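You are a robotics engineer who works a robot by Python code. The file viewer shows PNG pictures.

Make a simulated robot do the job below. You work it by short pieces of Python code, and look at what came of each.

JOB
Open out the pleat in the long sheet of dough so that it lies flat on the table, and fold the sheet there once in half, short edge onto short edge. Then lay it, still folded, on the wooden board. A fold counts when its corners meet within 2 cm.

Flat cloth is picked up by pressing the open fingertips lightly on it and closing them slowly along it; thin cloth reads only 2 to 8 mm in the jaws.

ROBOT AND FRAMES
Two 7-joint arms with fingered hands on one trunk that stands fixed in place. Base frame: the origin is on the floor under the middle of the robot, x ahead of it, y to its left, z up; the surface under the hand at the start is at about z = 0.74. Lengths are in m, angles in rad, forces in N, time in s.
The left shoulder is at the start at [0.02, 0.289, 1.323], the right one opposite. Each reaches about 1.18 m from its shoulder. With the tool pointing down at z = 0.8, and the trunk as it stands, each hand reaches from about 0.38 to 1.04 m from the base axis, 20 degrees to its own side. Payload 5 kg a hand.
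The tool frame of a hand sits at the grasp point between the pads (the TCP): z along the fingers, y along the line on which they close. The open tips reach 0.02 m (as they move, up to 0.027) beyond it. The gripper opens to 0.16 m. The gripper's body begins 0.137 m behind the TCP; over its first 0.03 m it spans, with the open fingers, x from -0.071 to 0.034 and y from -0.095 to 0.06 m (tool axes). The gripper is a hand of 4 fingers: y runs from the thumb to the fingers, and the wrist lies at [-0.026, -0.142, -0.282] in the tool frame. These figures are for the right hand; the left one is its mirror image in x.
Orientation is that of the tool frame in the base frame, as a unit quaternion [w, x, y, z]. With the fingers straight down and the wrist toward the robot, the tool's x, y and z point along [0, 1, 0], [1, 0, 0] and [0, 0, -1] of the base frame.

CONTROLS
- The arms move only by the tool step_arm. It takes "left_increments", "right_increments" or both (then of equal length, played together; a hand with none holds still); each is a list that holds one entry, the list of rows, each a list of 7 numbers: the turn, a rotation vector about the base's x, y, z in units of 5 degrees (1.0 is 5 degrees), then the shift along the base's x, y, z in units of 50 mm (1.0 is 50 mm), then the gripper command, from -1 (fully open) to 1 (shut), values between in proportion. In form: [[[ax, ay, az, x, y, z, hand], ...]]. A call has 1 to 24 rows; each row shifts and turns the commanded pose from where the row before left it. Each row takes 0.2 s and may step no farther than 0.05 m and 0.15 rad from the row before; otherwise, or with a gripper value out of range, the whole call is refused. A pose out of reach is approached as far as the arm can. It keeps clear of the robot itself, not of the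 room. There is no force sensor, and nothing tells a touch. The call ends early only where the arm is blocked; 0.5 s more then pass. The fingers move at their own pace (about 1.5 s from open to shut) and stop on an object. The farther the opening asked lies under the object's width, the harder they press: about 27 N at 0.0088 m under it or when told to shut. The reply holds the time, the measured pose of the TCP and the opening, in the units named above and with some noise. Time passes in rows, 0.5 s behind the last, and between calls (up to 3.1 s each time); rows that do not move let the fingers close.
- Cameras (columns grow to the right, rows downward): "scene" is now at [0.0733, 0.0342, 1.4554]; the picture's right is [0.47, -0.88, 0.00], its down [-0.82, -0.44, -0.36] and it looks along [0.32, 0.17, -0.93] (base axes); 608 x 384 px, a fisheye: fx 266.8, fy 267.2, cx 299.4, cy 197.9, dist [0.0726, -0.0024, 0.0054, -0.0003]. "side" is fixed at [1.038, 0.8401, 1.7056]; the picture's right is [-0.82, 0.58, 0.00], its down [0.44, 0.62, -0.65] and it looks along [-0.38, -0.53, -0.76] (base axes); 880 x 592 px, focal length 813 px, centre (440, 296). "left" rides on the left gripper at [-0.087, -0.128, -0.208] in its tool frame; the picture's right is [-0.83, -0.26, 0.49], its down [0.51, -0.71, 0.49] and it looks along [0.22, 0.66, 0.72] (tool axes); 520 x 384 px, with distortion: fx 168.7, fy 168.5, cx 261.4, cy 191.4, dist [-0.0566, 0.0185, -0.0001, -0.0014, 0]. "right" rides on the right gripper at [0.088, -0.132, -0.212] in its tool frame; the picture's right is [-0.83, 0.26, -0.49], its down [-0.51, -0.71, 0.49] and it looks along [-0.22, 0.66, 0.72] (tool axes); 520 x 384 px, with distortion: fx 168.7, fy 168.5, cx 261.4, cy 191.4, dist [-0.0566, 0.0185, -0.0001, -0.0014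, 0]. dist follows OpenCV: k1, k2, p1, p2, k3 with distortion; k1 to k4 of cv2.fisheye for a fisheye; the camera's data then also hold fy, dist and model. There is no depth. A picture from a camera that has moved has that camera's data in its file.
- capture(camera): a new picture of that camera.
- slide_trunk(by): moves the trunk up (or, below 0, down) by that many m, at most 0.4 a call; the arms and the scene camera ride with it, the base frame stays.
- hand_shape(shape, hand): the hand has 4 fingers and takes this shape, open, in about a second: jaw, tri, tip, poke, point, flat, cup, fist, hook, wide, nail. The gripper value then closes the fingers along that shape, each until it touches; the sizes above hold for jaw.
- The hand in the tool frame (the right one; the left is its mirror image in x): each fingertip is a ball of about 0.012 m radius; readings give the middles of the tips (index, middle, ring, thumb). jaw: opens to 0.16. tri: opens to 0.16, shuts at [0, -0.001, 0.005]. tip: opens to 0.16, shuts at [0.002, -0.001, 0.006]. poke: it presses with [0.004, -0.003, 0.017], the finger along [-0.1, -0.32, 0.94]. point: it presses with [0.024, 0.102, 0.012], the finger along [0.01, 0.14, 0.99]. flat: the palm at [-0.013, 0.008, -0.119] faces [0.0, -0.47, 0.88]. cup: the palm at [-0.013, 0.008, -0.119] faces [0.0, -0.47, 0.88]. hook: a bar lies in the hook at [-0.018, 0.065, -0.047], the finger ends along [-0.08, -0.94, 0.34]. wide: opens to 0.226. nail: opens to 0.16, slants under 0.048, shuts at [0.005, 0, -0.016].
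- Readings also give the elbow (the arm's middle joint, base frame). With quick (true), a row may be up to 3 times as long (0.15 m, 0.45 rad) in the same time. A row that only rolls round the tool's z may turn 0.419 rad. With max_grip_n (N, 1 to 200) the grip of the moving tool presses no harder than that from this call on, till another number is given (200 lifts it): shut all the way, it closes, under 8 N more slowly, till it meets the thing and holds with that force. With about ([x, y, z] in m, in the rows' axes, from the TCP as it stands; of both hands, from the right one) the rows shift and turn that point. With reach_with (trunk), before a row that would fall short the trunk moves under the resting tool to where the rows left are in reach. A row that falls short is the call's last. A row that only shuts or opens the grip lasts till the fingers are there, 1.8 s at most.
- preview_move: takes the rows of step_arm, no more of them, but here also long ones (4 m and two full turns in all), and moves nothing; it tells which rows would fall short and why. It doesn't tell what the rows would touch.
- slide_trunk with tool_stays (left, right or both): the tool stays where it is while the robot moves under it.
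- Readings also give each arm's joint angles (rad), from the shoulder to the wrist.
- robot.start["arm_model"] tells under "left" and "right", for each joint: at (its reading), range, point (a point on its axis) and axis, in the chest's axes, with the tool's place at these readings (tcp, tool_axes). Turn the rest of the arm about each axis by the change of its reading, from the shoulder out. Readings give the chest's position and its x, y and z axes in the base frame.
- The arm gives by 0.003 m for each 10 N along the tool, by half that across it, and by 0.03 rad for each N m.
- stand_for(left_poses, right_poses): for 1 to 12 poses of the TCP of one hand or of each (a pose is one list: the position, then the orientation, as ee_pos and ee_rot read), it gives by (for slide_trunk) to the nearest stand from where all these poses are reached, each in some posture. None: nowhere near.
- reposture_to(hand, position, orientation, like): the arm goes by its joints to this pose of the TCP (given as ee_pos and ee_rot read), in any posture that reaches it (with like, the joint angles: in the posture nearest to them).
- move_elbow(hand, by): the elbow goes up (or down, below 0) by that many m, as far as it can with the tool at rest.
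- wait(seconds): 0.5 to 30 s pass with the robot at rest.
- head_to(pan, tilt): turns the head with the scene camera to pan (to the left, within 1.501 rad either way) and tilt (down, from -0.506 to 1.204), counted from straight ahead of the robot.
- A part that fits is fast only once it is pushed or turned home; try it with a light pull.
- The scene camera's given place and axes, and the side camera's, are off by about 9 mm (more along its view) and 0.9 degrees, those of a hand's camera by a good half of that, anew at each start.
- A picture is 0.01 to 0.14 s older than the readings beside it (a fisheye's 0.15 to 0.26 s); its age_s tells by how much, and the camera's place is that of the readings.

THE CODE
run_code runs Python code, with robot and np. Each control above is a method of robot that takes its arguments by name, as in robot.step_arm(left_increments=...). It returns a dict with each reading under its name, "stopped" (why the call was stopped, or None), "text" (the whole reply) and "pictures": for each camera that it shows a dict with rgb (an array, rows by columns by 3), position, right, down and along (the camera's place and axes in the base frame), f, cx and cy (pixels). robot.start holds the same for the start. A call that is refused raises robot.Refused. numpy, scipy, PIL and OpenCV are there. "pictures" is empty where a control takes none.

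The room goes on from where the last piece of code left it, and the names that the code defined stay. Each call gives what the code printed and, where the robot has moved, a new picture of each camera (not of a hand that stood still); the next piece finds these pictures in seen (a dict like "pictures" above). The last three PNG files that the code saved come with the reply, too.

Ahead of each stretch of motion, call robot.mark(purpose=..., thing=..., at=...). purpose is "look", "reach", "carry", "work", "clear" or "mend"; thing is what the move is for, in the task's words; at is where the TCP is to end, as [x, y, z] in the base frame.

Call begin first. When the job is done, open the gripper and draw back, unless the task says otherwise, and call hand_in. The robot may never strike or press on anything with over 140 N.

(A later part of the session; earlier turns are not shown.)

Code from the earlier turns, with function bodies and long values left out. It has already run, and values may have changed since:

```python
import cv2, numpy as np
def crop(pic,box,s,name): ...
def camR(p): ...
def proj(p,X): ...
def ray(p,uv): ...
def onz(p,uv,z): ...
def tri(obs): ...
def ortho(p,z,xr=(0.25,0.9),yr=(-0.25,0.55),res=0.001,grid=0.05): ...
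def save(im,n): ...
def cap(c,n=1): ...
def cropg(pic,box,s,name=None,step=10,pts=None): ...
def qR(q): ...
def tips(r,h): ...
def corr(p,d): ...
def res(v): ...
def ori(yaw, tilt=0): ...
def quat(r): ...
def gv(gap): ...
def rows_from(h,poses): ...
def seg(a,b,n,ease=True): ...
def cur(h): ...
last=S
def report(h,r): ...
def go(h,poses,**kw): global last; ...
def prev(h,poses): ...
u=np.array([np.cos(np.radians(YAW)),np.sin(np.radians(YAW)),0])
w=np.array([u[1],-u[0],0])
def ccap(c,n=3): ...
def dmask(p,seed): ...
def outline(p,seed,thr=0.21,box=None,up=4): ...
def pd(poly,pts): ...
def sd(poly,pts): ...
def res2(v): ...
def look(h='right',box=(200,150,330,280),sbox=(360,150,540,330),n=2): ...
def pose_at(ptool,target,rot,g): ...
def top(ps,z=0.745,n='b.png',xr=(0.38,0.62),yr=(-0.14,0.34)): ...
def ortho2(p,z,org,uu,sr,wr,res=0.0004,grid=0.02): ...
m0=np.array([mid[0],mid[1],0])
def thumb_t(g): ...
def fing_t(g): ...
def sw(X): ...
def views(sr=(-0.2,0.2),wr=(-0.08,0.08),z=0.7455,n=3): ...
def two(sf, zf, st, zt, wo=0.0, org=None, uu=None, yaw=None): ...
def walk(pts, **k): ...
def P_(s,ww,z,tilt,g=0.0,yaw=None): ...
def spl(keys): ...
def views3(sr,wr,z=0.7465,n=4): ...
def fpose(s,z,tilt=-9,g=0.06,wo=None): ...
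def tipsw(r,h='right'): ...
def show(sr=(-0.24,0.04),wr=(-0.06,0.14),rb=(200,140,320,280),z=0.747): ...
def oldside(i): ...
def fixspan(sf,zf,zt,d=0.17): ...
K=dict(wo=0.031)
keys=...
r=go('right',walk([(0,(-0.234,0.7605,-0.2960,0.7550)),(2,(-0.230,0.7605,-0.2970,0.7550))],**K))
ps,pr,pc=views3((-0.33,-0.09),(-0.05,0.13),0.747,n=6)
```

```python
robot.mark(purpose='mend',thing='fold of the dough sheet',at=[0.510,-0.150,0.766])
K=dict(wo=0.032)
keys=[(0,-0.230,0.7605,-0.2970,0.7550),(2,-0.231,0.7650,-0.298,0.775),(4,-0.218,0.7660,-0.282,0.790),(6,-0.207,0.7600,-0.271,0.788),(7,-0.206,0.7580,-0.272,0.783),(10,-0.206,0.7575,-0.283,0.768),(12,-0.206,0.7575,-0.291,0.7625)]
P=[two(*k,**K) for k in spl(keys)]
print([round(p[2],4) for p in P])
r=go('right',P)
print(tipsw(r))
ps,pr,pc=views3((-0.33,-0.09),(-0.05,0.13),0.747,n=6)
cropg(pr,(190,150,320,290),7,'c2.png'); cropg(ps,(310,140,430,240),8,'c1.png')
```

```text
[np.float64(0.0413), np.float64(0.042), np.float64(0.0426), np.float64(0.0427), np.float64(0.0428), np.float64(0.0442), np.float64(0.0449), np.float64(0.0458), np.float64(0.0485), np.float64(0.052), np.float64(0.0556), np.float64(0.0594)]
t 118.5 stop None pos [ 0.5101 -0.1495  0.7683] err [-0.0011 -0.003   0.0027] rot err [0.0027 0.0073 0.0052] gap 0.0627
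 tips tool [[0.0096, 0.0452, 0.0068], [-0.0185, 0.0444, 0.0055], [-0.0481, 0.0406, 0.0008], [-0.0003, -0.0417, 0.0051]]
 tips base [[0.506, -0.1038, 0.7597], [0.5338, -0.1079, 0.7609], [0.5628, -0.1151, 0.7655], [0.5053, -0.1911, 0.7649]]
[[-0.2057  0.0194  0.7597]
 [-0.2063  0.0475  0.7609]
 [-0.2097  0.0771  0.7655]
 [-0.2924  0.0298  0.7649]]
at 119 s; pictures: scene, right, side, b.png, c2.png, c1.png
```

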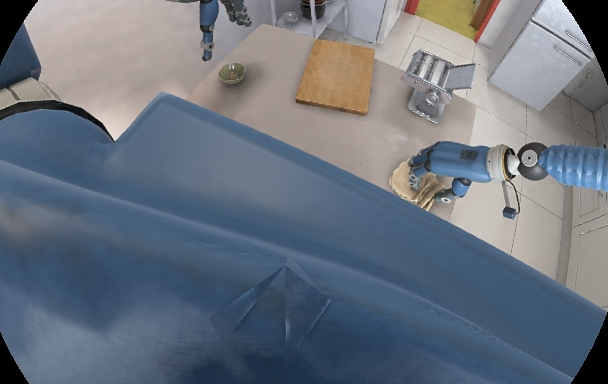

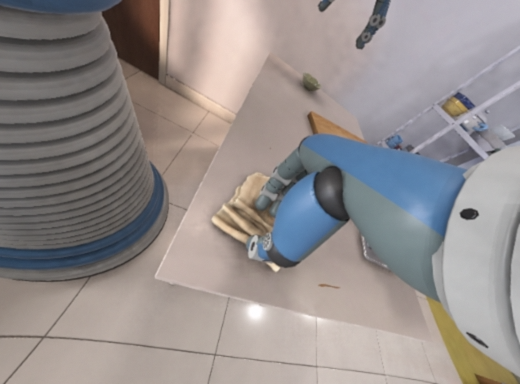

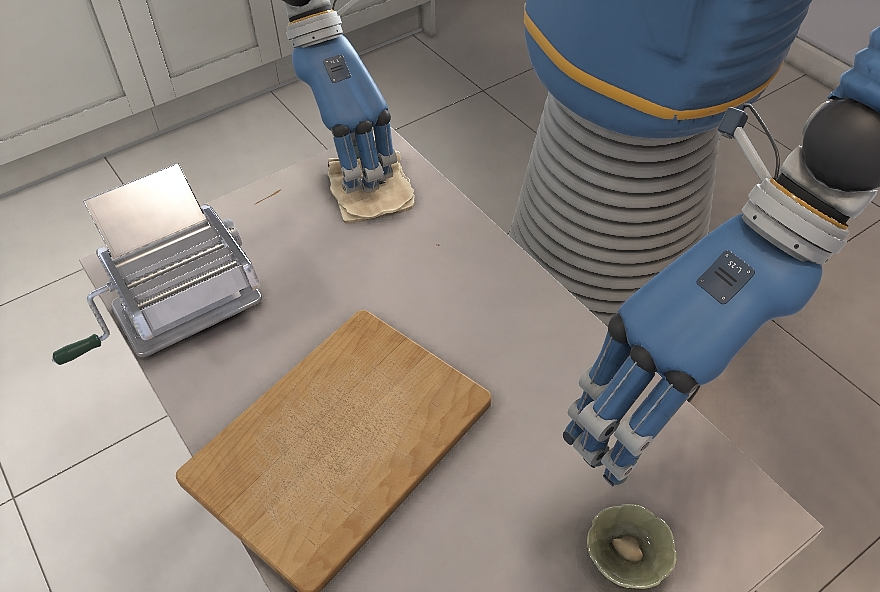

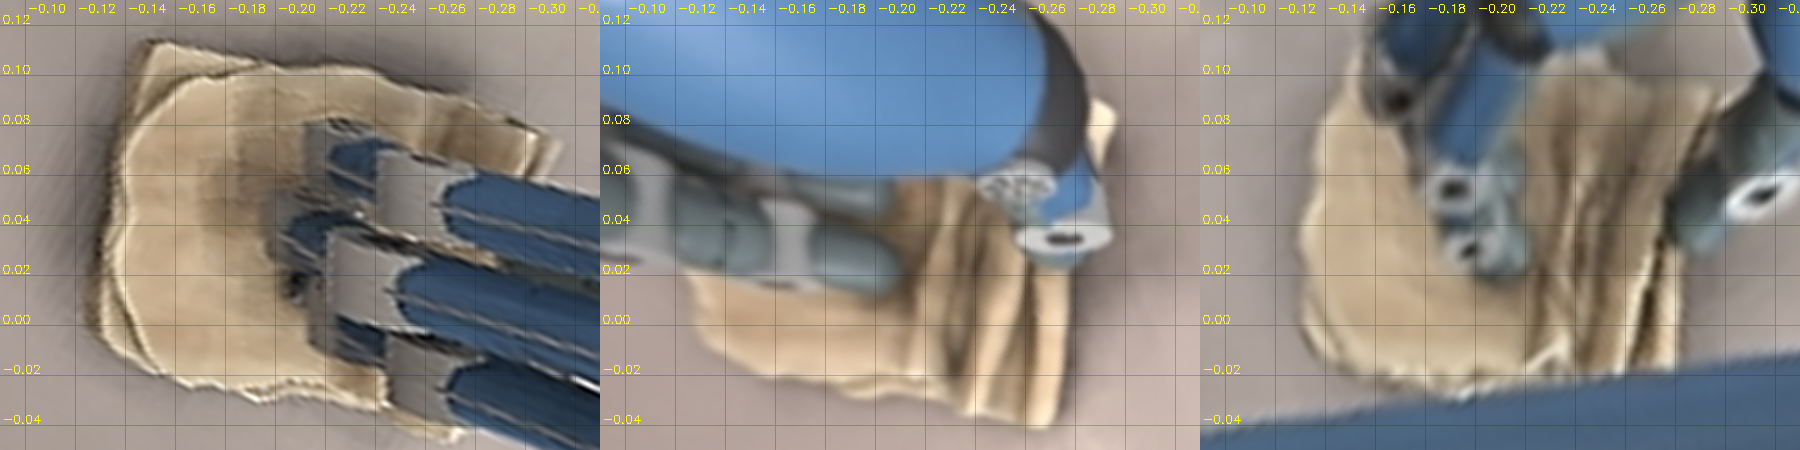

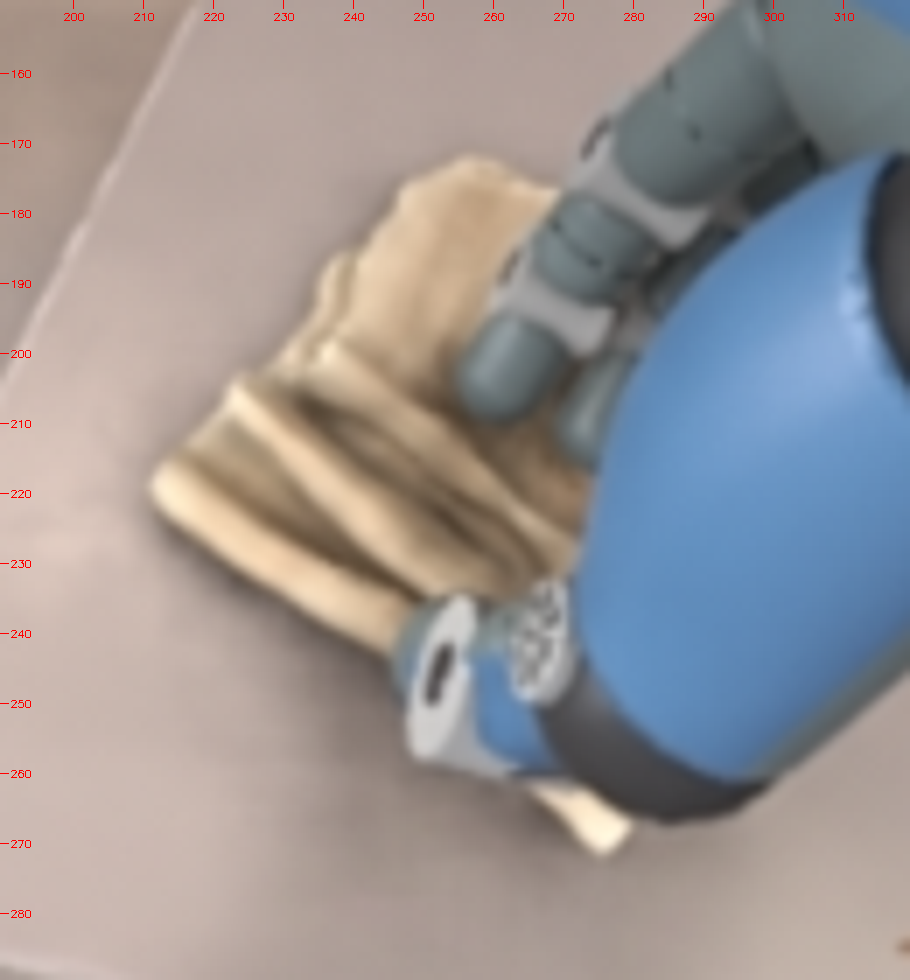

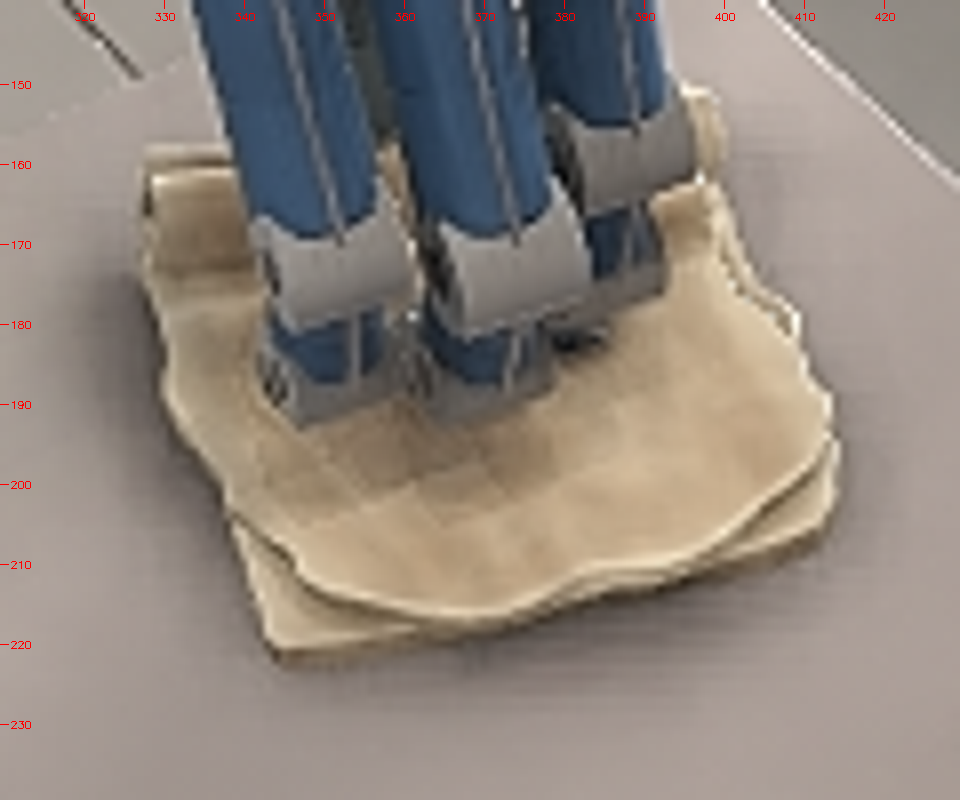

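```python
robot.mark(purpose='mend',thing='fold of the dough sheet',at=[0.511,-0.143,0.766])
keys=[(0,-0.206,0.7575,-0.291,0.7625),(2,-0.206,0.7620,-0.289,0.783),(4,-0.196,0.7650,-0.268,0.790),(6,-0.193,0.7590,-0.262,0.785),(8,-0.193,0.7570,-0.265,0.772),(11,-0.193,0.7565,-0.277,0.7645)]
P=[two(*k,**K) for k in spl(keys)]
print([round(p[2],4) for p in P])
r=go('right',P)
print(tipsw(r))
ps,pr,pc=views3((-0.33,-0.09),(-0.05,0.13),0.747,n=6)
cropg(pr,(190,150,320,290),7,'c2.png'); cropg(ps,(310,140,430,240),8,'c1.png')
```

```text
[np.float64(0.0601), np.float64(0.0599), np.float64(0.0555), np.float64(0.0505), np.float64(0.0489), np.float64(0.048), np.float64(0.0473), np.float64(0.0478), np.float64(0.05), np.float64(0.0537), np.float64(0.0587)]
t 121.8 stop None pos [ 0.5125 -0.1366  0.7697] err [-0.0005 -0.0037  0.0037] rot err [0.0042 0.0008 0.0011] gap 0.0609
 tips tool [[0.0109, 0.0444, 0.0056], [-0.0192, 0.0442, 0.0054], [-0.048, 0.0423, 0.0], [0.0002, -0.0428, 0.0049]]
 tips base [[0.5072, -0.0917, 0.7608], [0.537, -0.0957, 0.761], [0.5654, -0.1008, 0.7665], [0.5069, -0.1793, 0.768]]
[[-0.1936  0.0191  0.7608]
 [-0.1937  0.0492  0.761 ]
 [-0.1952  0.078   0.7665]
 [-0.2805  0.0299  0.768 ]]
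at 122 s; pictures: scene, right, side, b.png, c2.png, c1.png
```

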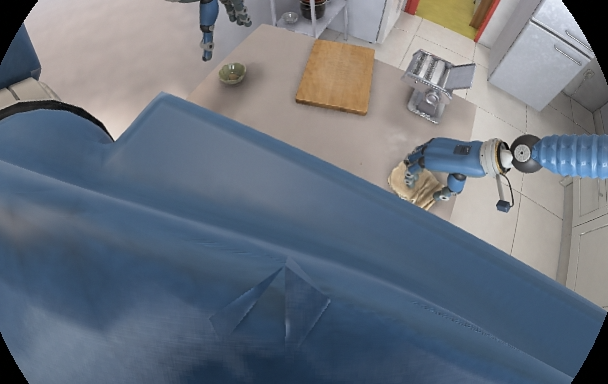

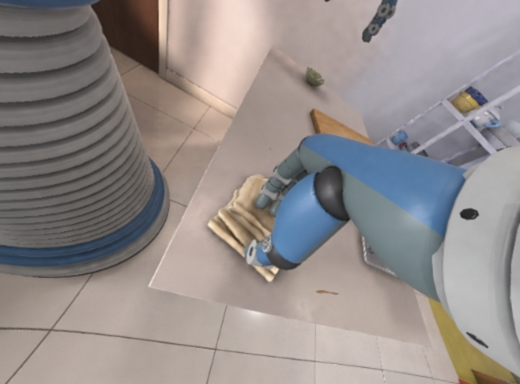

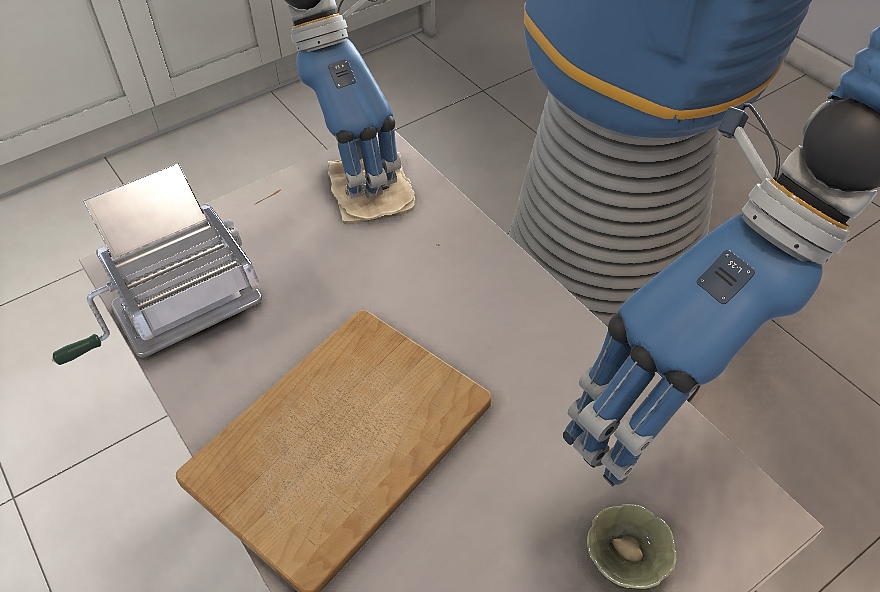

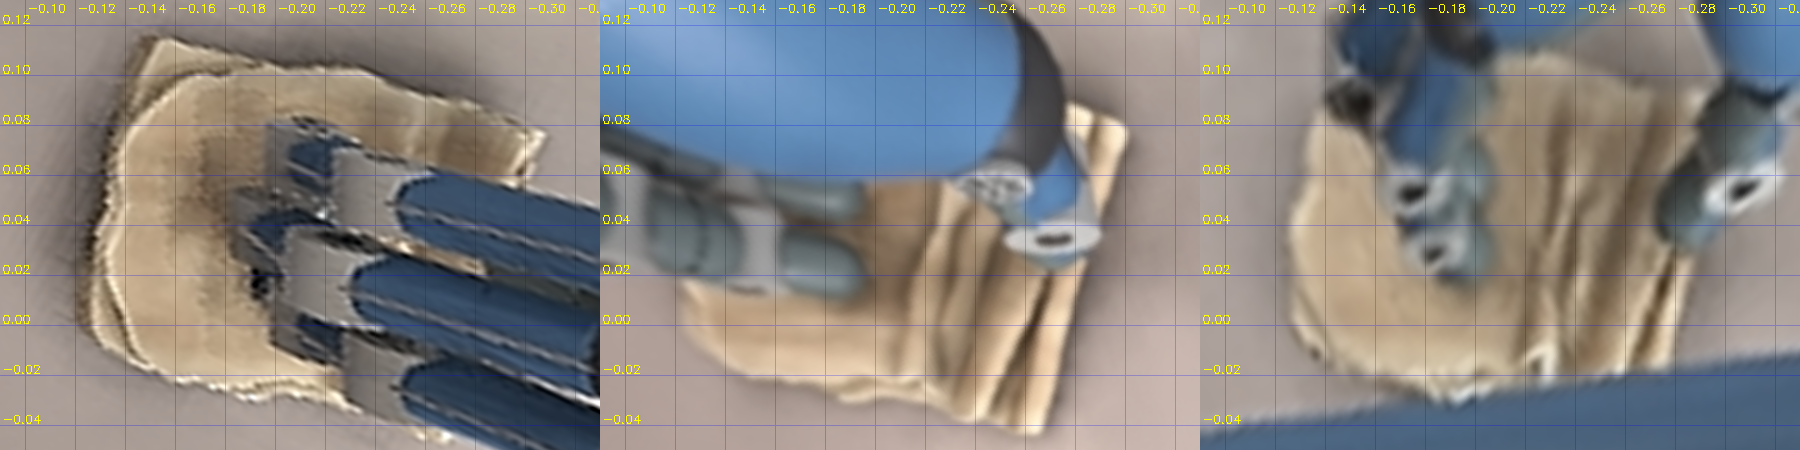

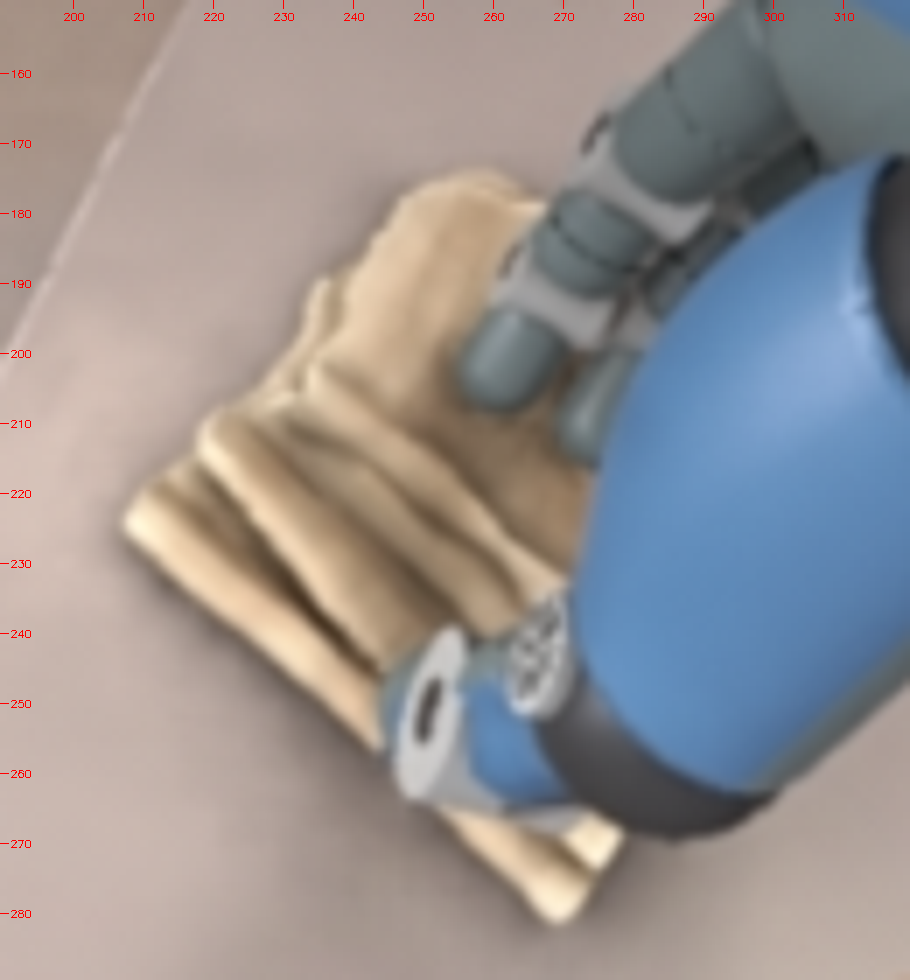

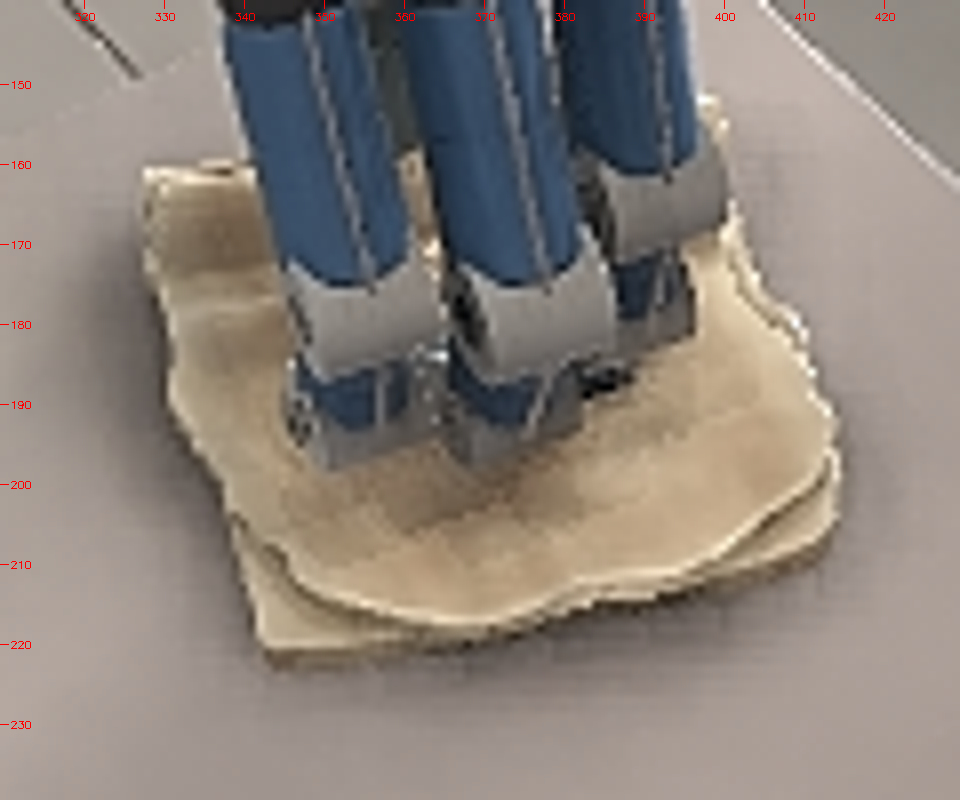

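```python
robot.mark(purpose='mend',thing='top layer of the folded dough sheet',at=[0.513,-0.128,0.766])
r=go('right',walk([(0,(-0.193,0.7565,-0.277,0.7645)),(4,(-0.180,0.7565,-0.2765,0.7625))],**K))
print(tipsw(r))
ps,pr,pc=views3((-0.33,-0.09),(-0.05,0.13),0.747,n=6)
cropg(pr,(190,150,320,290),7,'c2.png'); cropg(ps,(310,140,430,240),8,'c1.png')
```

```text
t 123.0 stop None pos [ 0.5142 -0.1299  0.7682] err [ 0.0004 -0.0035  0.0031] rot err [0.0037 0.0028 0.0012] gap 0.0719
 tips tool [[0.0102, 0.0501, 0.0056], [-0.0186, 0.0492, 0.0059], [-0.0478, 0.0489, -0.0005], [0.0007, -0.0487, 0.0048]]
 tips base [[0.5103, -0.0792, 0.7604], [0.5388, -0.0837, 0.7601], [0.5678, -0.0874, 0.7664], [0.5073, -0.1783, 0.7656]]
[[-0.1808  0.0206  0.7604]
 [-0.1816  0.0494  0.7601]
 [-0.1816  0.0786  0.7664]
 [-0.2794  0.0302  0.7656]]
at 123 s; pictures: scene, right, side, b.png, c2.png, c1.png
```

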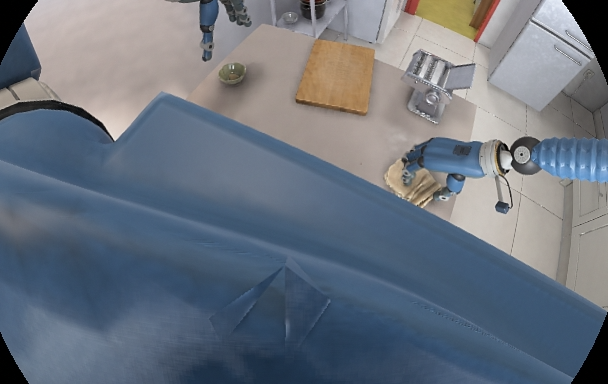

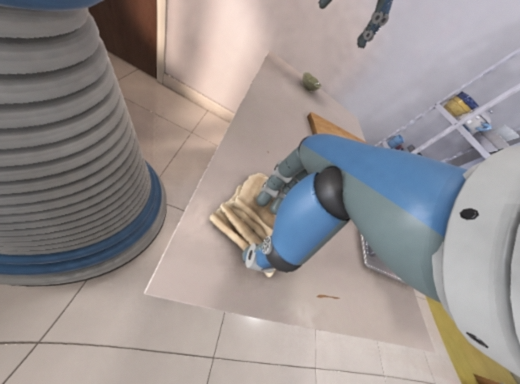

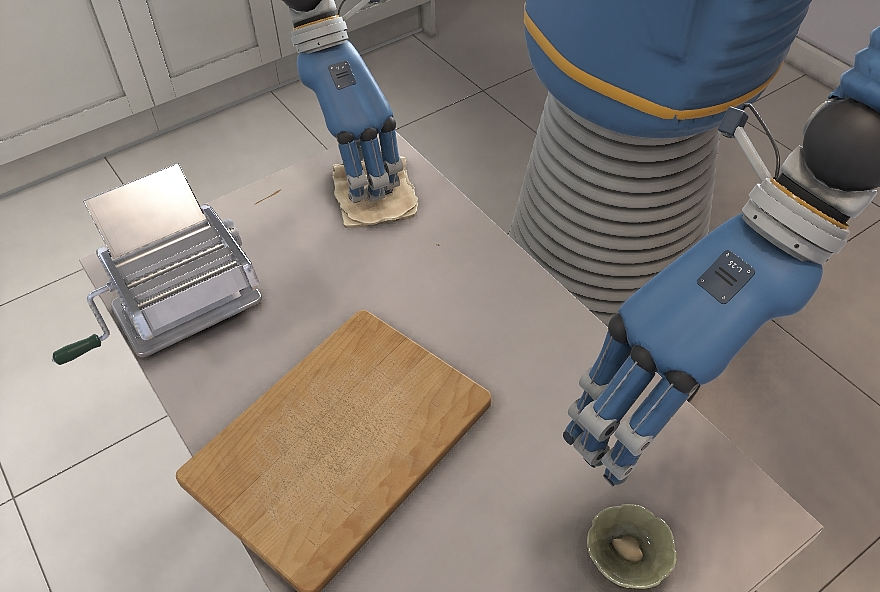

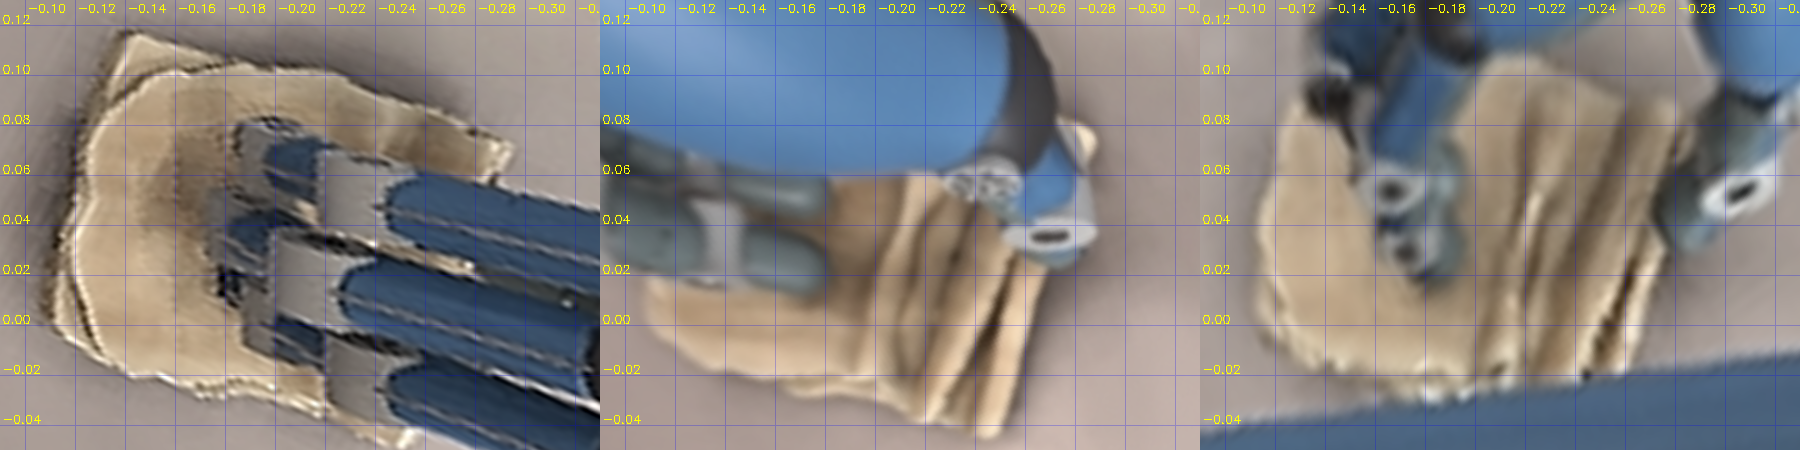

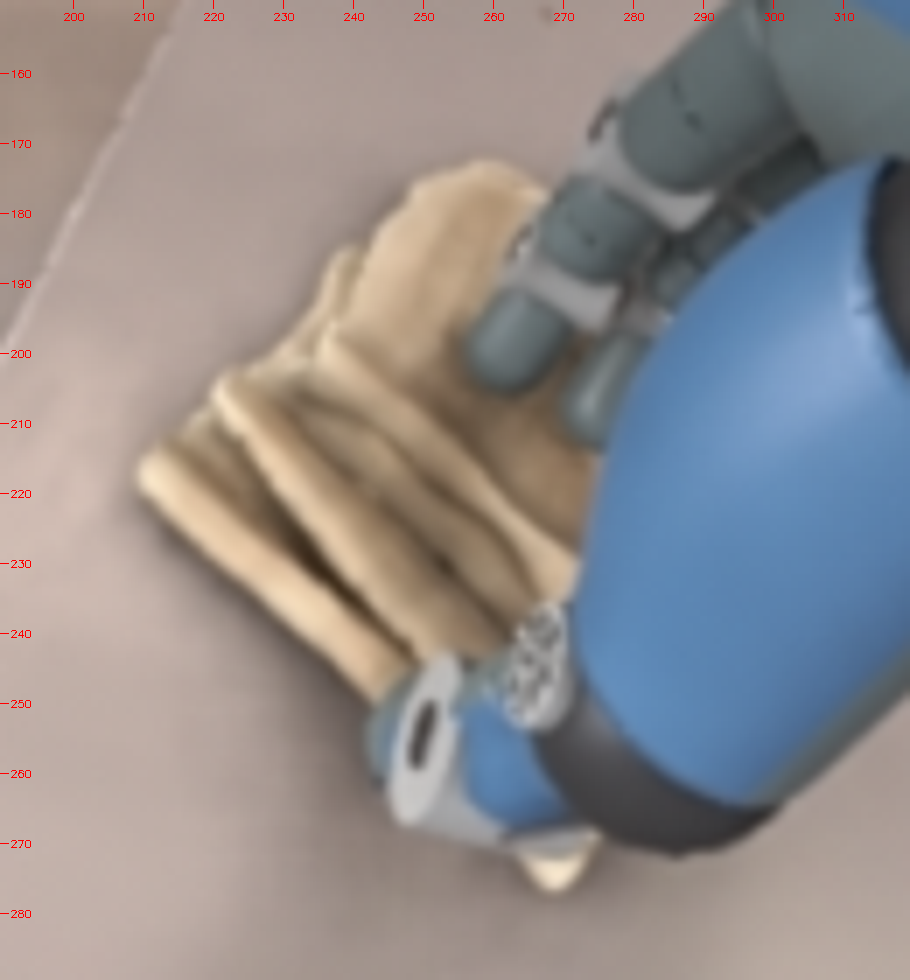

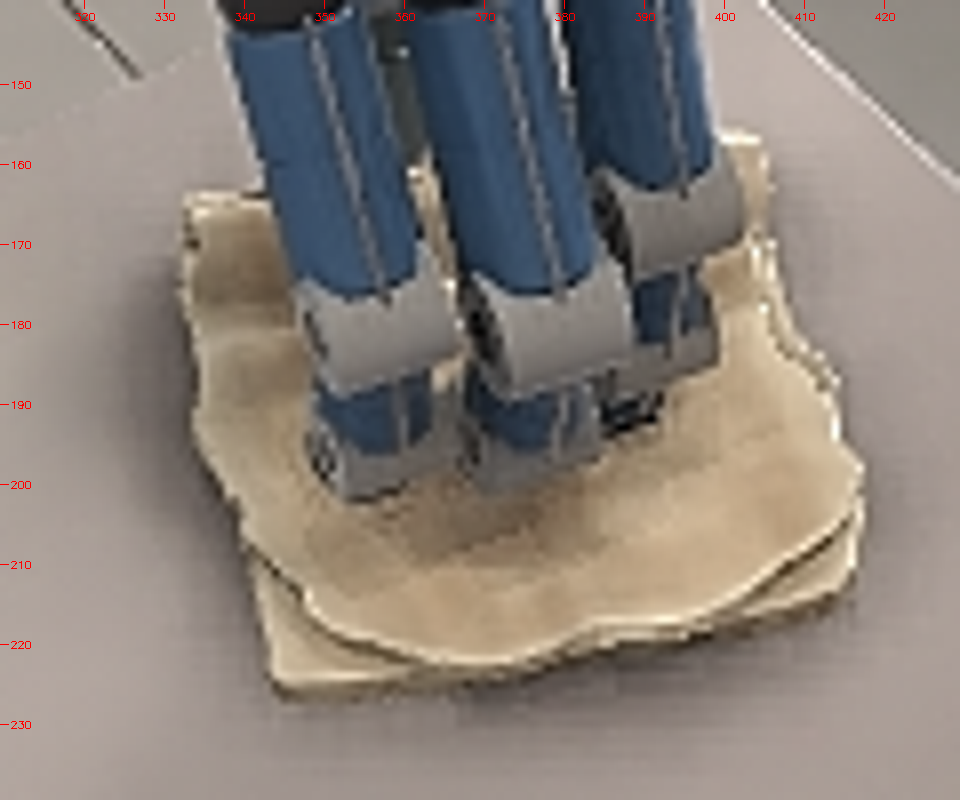

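```python
def frame(o_sw,head):
    uu=np.array([np.cos(np.radians(head)),np.sin(np.radians(head)),0]); return dict(org=m0+u*o_sw[0]+w*o_sw[1],uu=uu,yaw=head)
F2=frame((-0.123,0.057),67.0)
def loc(X,F):
    X=np.atleast_2d(X); uu=F['uu']; ww=np.array([uu[1],-uu[0],0]); d=X-F['org']; return np.round(np.c_[d@uu,d@ww,X[:,2]],4)
print(loc(tips(last,'right'),F2))
def viewF(F,sr=(-0.19,0.04),wr=(-0.09,0.09),z=0.747,n=6):
    ps=ccap('side',n); pr=ccap('right',n); pc=ccap('scene',n)
    save(np.hstack([ortho2(p,z,F['org'],F['uu'],sr=sr,wr=wr) for p in (ps,pr,pc)]),'b.png'); return ps,pr,pc
robot.mark(purpose='mend',thing='ripple in the top layer of the dough sheet',at=[0.49,-0.165,0.768])
a=cur('right'); up=(a[0]+[0,0,0.016],a[1],a[2])
b=two(-0.101,0.778,-0.198,0.781,wo=-0.008,**F2)
P=seg(a,up,2,False)+seg(up,b,4)+walk([(0,(-0.101,0.778,-0.198,0.781)),(2,(-0.100,0.764,-0.197,0.773)),(3,(-0.096,0.7565,-0.193,0.769))],wo=-0.008,**F2)
print([round(p[2],4) for p in P])
r=go('right',P)
print(loc(tips(r,'right'),F2))
ps,pr,pc=viewF(F2)
cropg(pr,(190,140,320,280),7,'c2.png'); cropg(ps,(310,140,430,240),8,'c1.png')
```

```text
[[-0.0655 -0.0194  0.7604]
 [-0.0585  0.0085  0.7601]
 [-0.0506  0.0366  0.7664]
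 [-0.1578  0.0165  0.7656]]
[np.float64(0.071), np.float64(0.071), np.float64(0.0711), np.float64(0.0712), np.float64(0.0713), np.float64(0.0713), np.float64(0.0715), np.float64(0.0717), np.float64(0.0718), np.float64(0.072), np.float64(0.0721)]
t 125.5 stop None pos [ 0.4882 -0.1566  0.7732] err [-0.0005 -0.0023  0.005 ] rot err [ 0.0112 -0.0029  0.0022] gap 0.0707
 tips tool [[0.0105, 0.0464, 0.006], [-0.0186, 0.0478, 0.0055], [-0.0478, 0.0489, -0.0005], [-0.0006, -0.0497, 0.0053]]
 tips base [[0.4962, -0.1105, 0.7625], [0.5236, -0.1205, 0.7628], [0.5512, -0.1303, 0.7686], [0.4693, -0.2029, 0.773]]
[[-0.0998 -0.0202  0.7625]
 [-0.0983  0.0089  0.7628]
 [-0.0966  0.0381  0.7686]
 [-0.1953 -0.0089  0.773 ]]
at 126 s; pictures: scene, right, side, b.png, c2.png, c1.png
```

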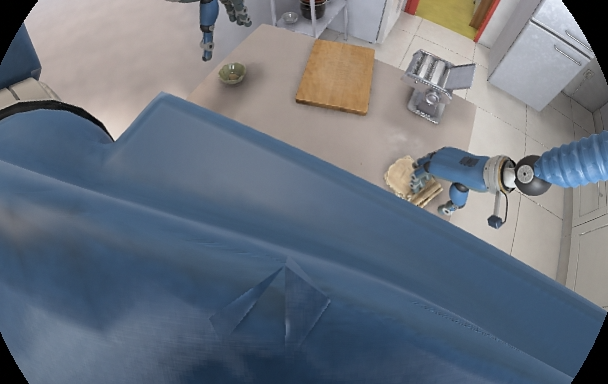

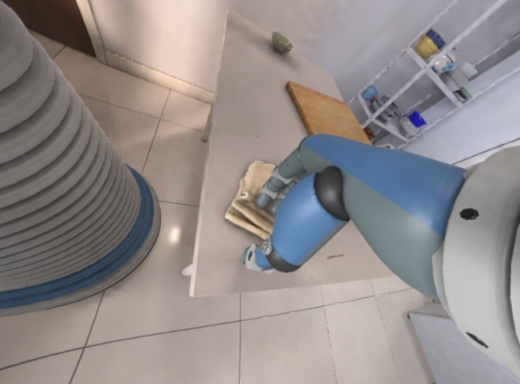

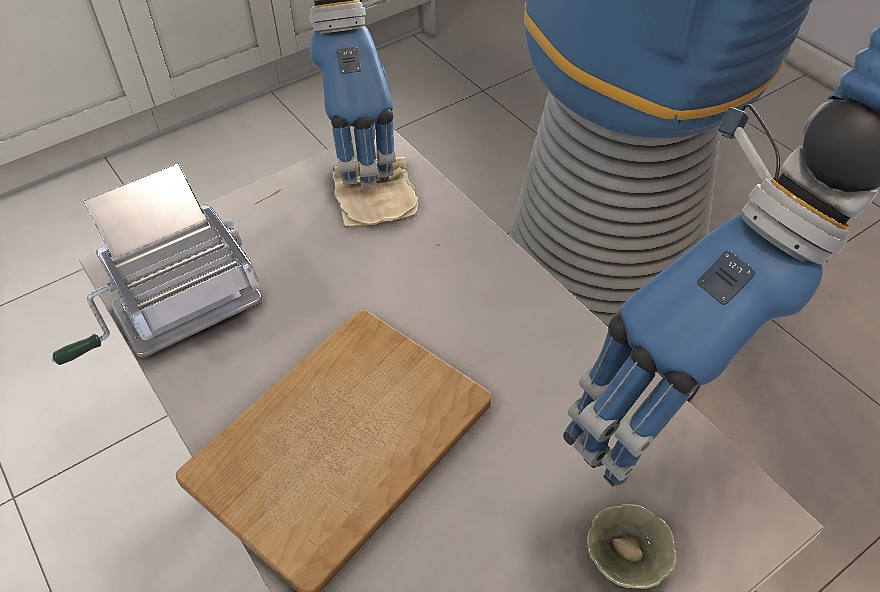

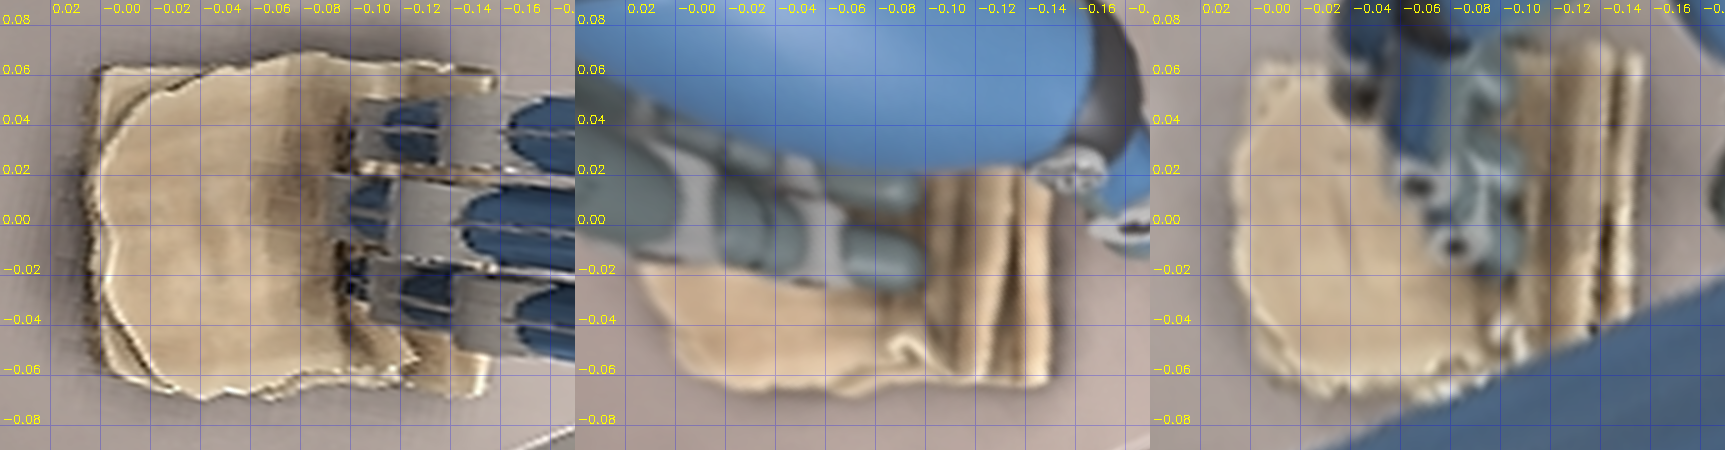

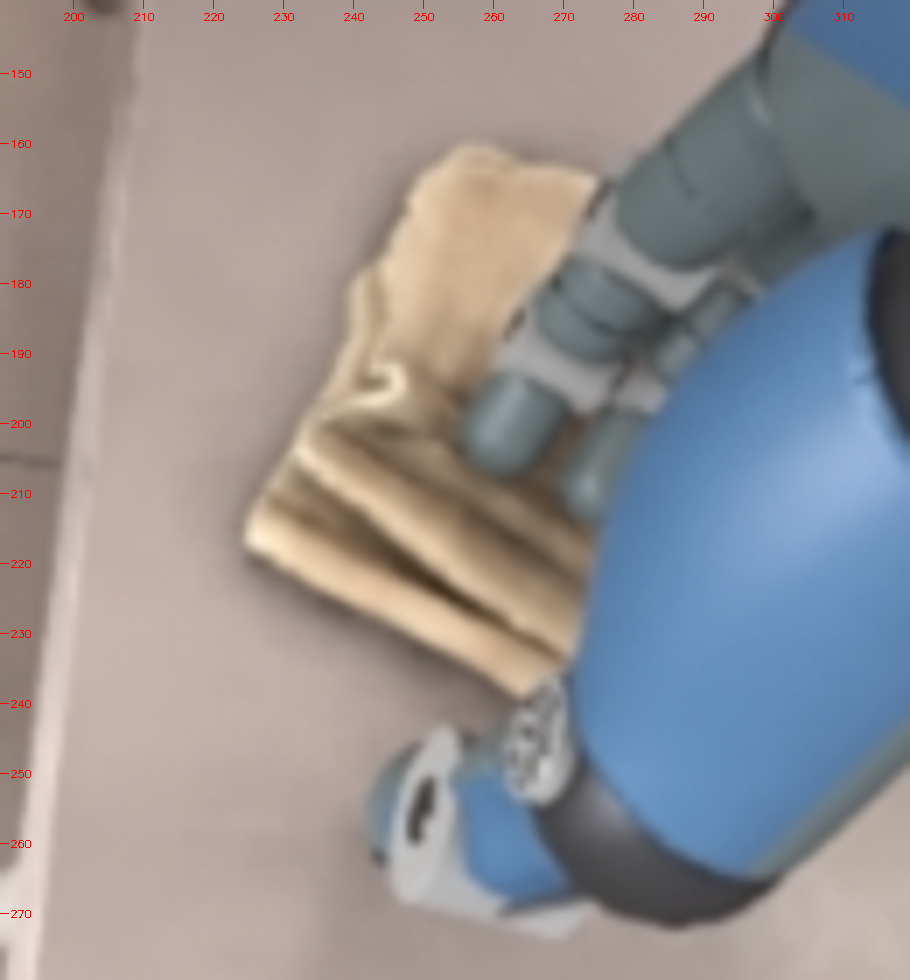

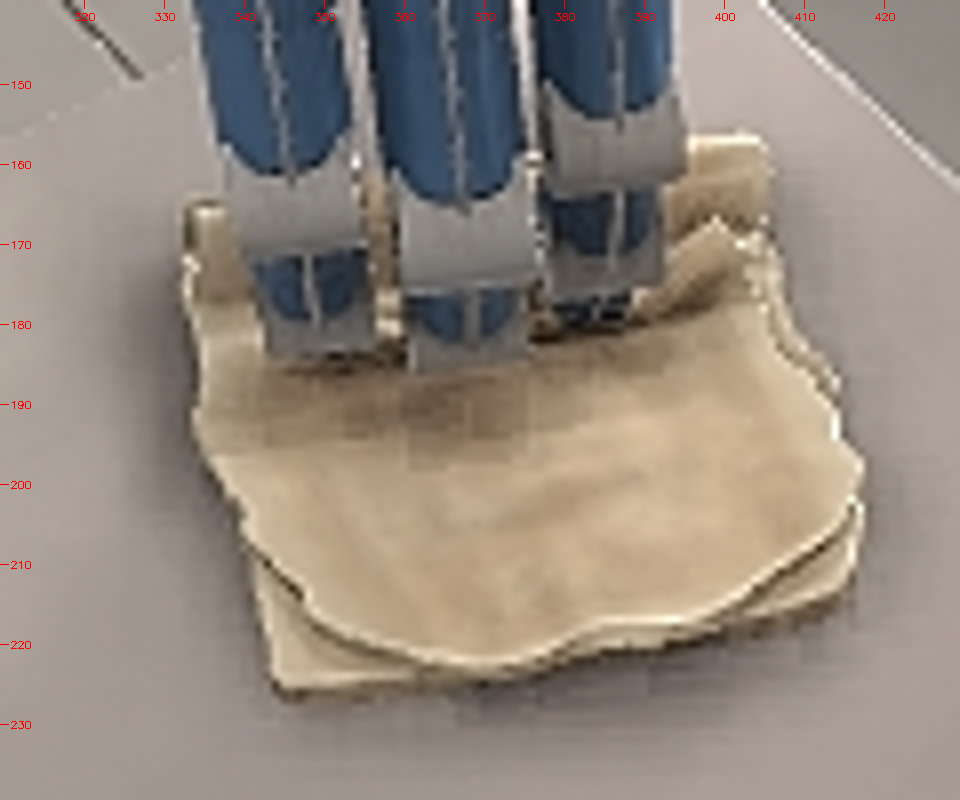

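```python
robot.mark(purpose='mend',thing='ripple in the top layer of the dough sheet',at=[0.495,-0.11,0.766])
keys=[(0,-0.096,0.7565,-0.193,0.769,-0.008),(2,-0.098,0.776,-0.180,0.786,-0.012),(5,-0.106,0.779,-0.137,0.787,-0.020),(7,-0.106,0.770,-0.134,0.775,-0.020),(10,-0.105,0.7590,-0.135,0.7615,-0.020),(11,-0.103,0.7585,-0.135,0.7605,-0.020),(17,-0.068,0.7580,-0.135,0.7605,-0.020)]
P=[two(*k[:4],wo=k[4],**F2) for k in spl(keys)]
print([round(p[2],4) for p in P])
r=go('right',P)
print(loc(tips(r,'right'),F2))
ps,pr,pc=viewF(F2)
cropg(pr,(190,140,320,280),7,'c2.png'); cropg(ps,(310,140,430,240),8,'c1.png')
```

```text
[np.float64(0.0661), np.float64(0.0569), np.float64(0.0398), np.float64(0.0182), np.float64(0.0063), np.float64(0.0039), np.float64(0.0027), np.float64(0.003), np.float64(0.0037), np.float64(0.0044), np.float64(0.0064), np.float64(0.0095), np.float64(0.0138), np.float64(0.019), np.float64(0.0254), np.float64(0.0328), np.float64(0.0413)]
t 129.7 stop None pos [ 0.4934 -0.1147  0.7694] err [-0.0009 -0.0042  0.0046] rot err [ 0.0077 -0.0028  0.0027] gap 0.0437
 tips tool [[0.0099, 0.0373, 0.007], [-0.0191, 0.0366, 0.007], [-0.0483, 0.0326, 0.0013], [0.0004, -0.0356, 0.0045]]
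 tips base [[0.4987, -0.0765, 0.7621], [0.5252, -0.0884, 0.7621], [0.5506, -0.1034, 0.7678], [0.4792, -0.1474, 0.7652]]
[[-0.0675 -0.0312  0.7621]
 [-0.0682 -0.0022  0.7621]
 [-0.072   0.0271  0.7678]
 [-0.1404 -0.0215  0.7652]]
at 130 s; pictures: scene, right, side, b.png, c2.png, c1.png
```

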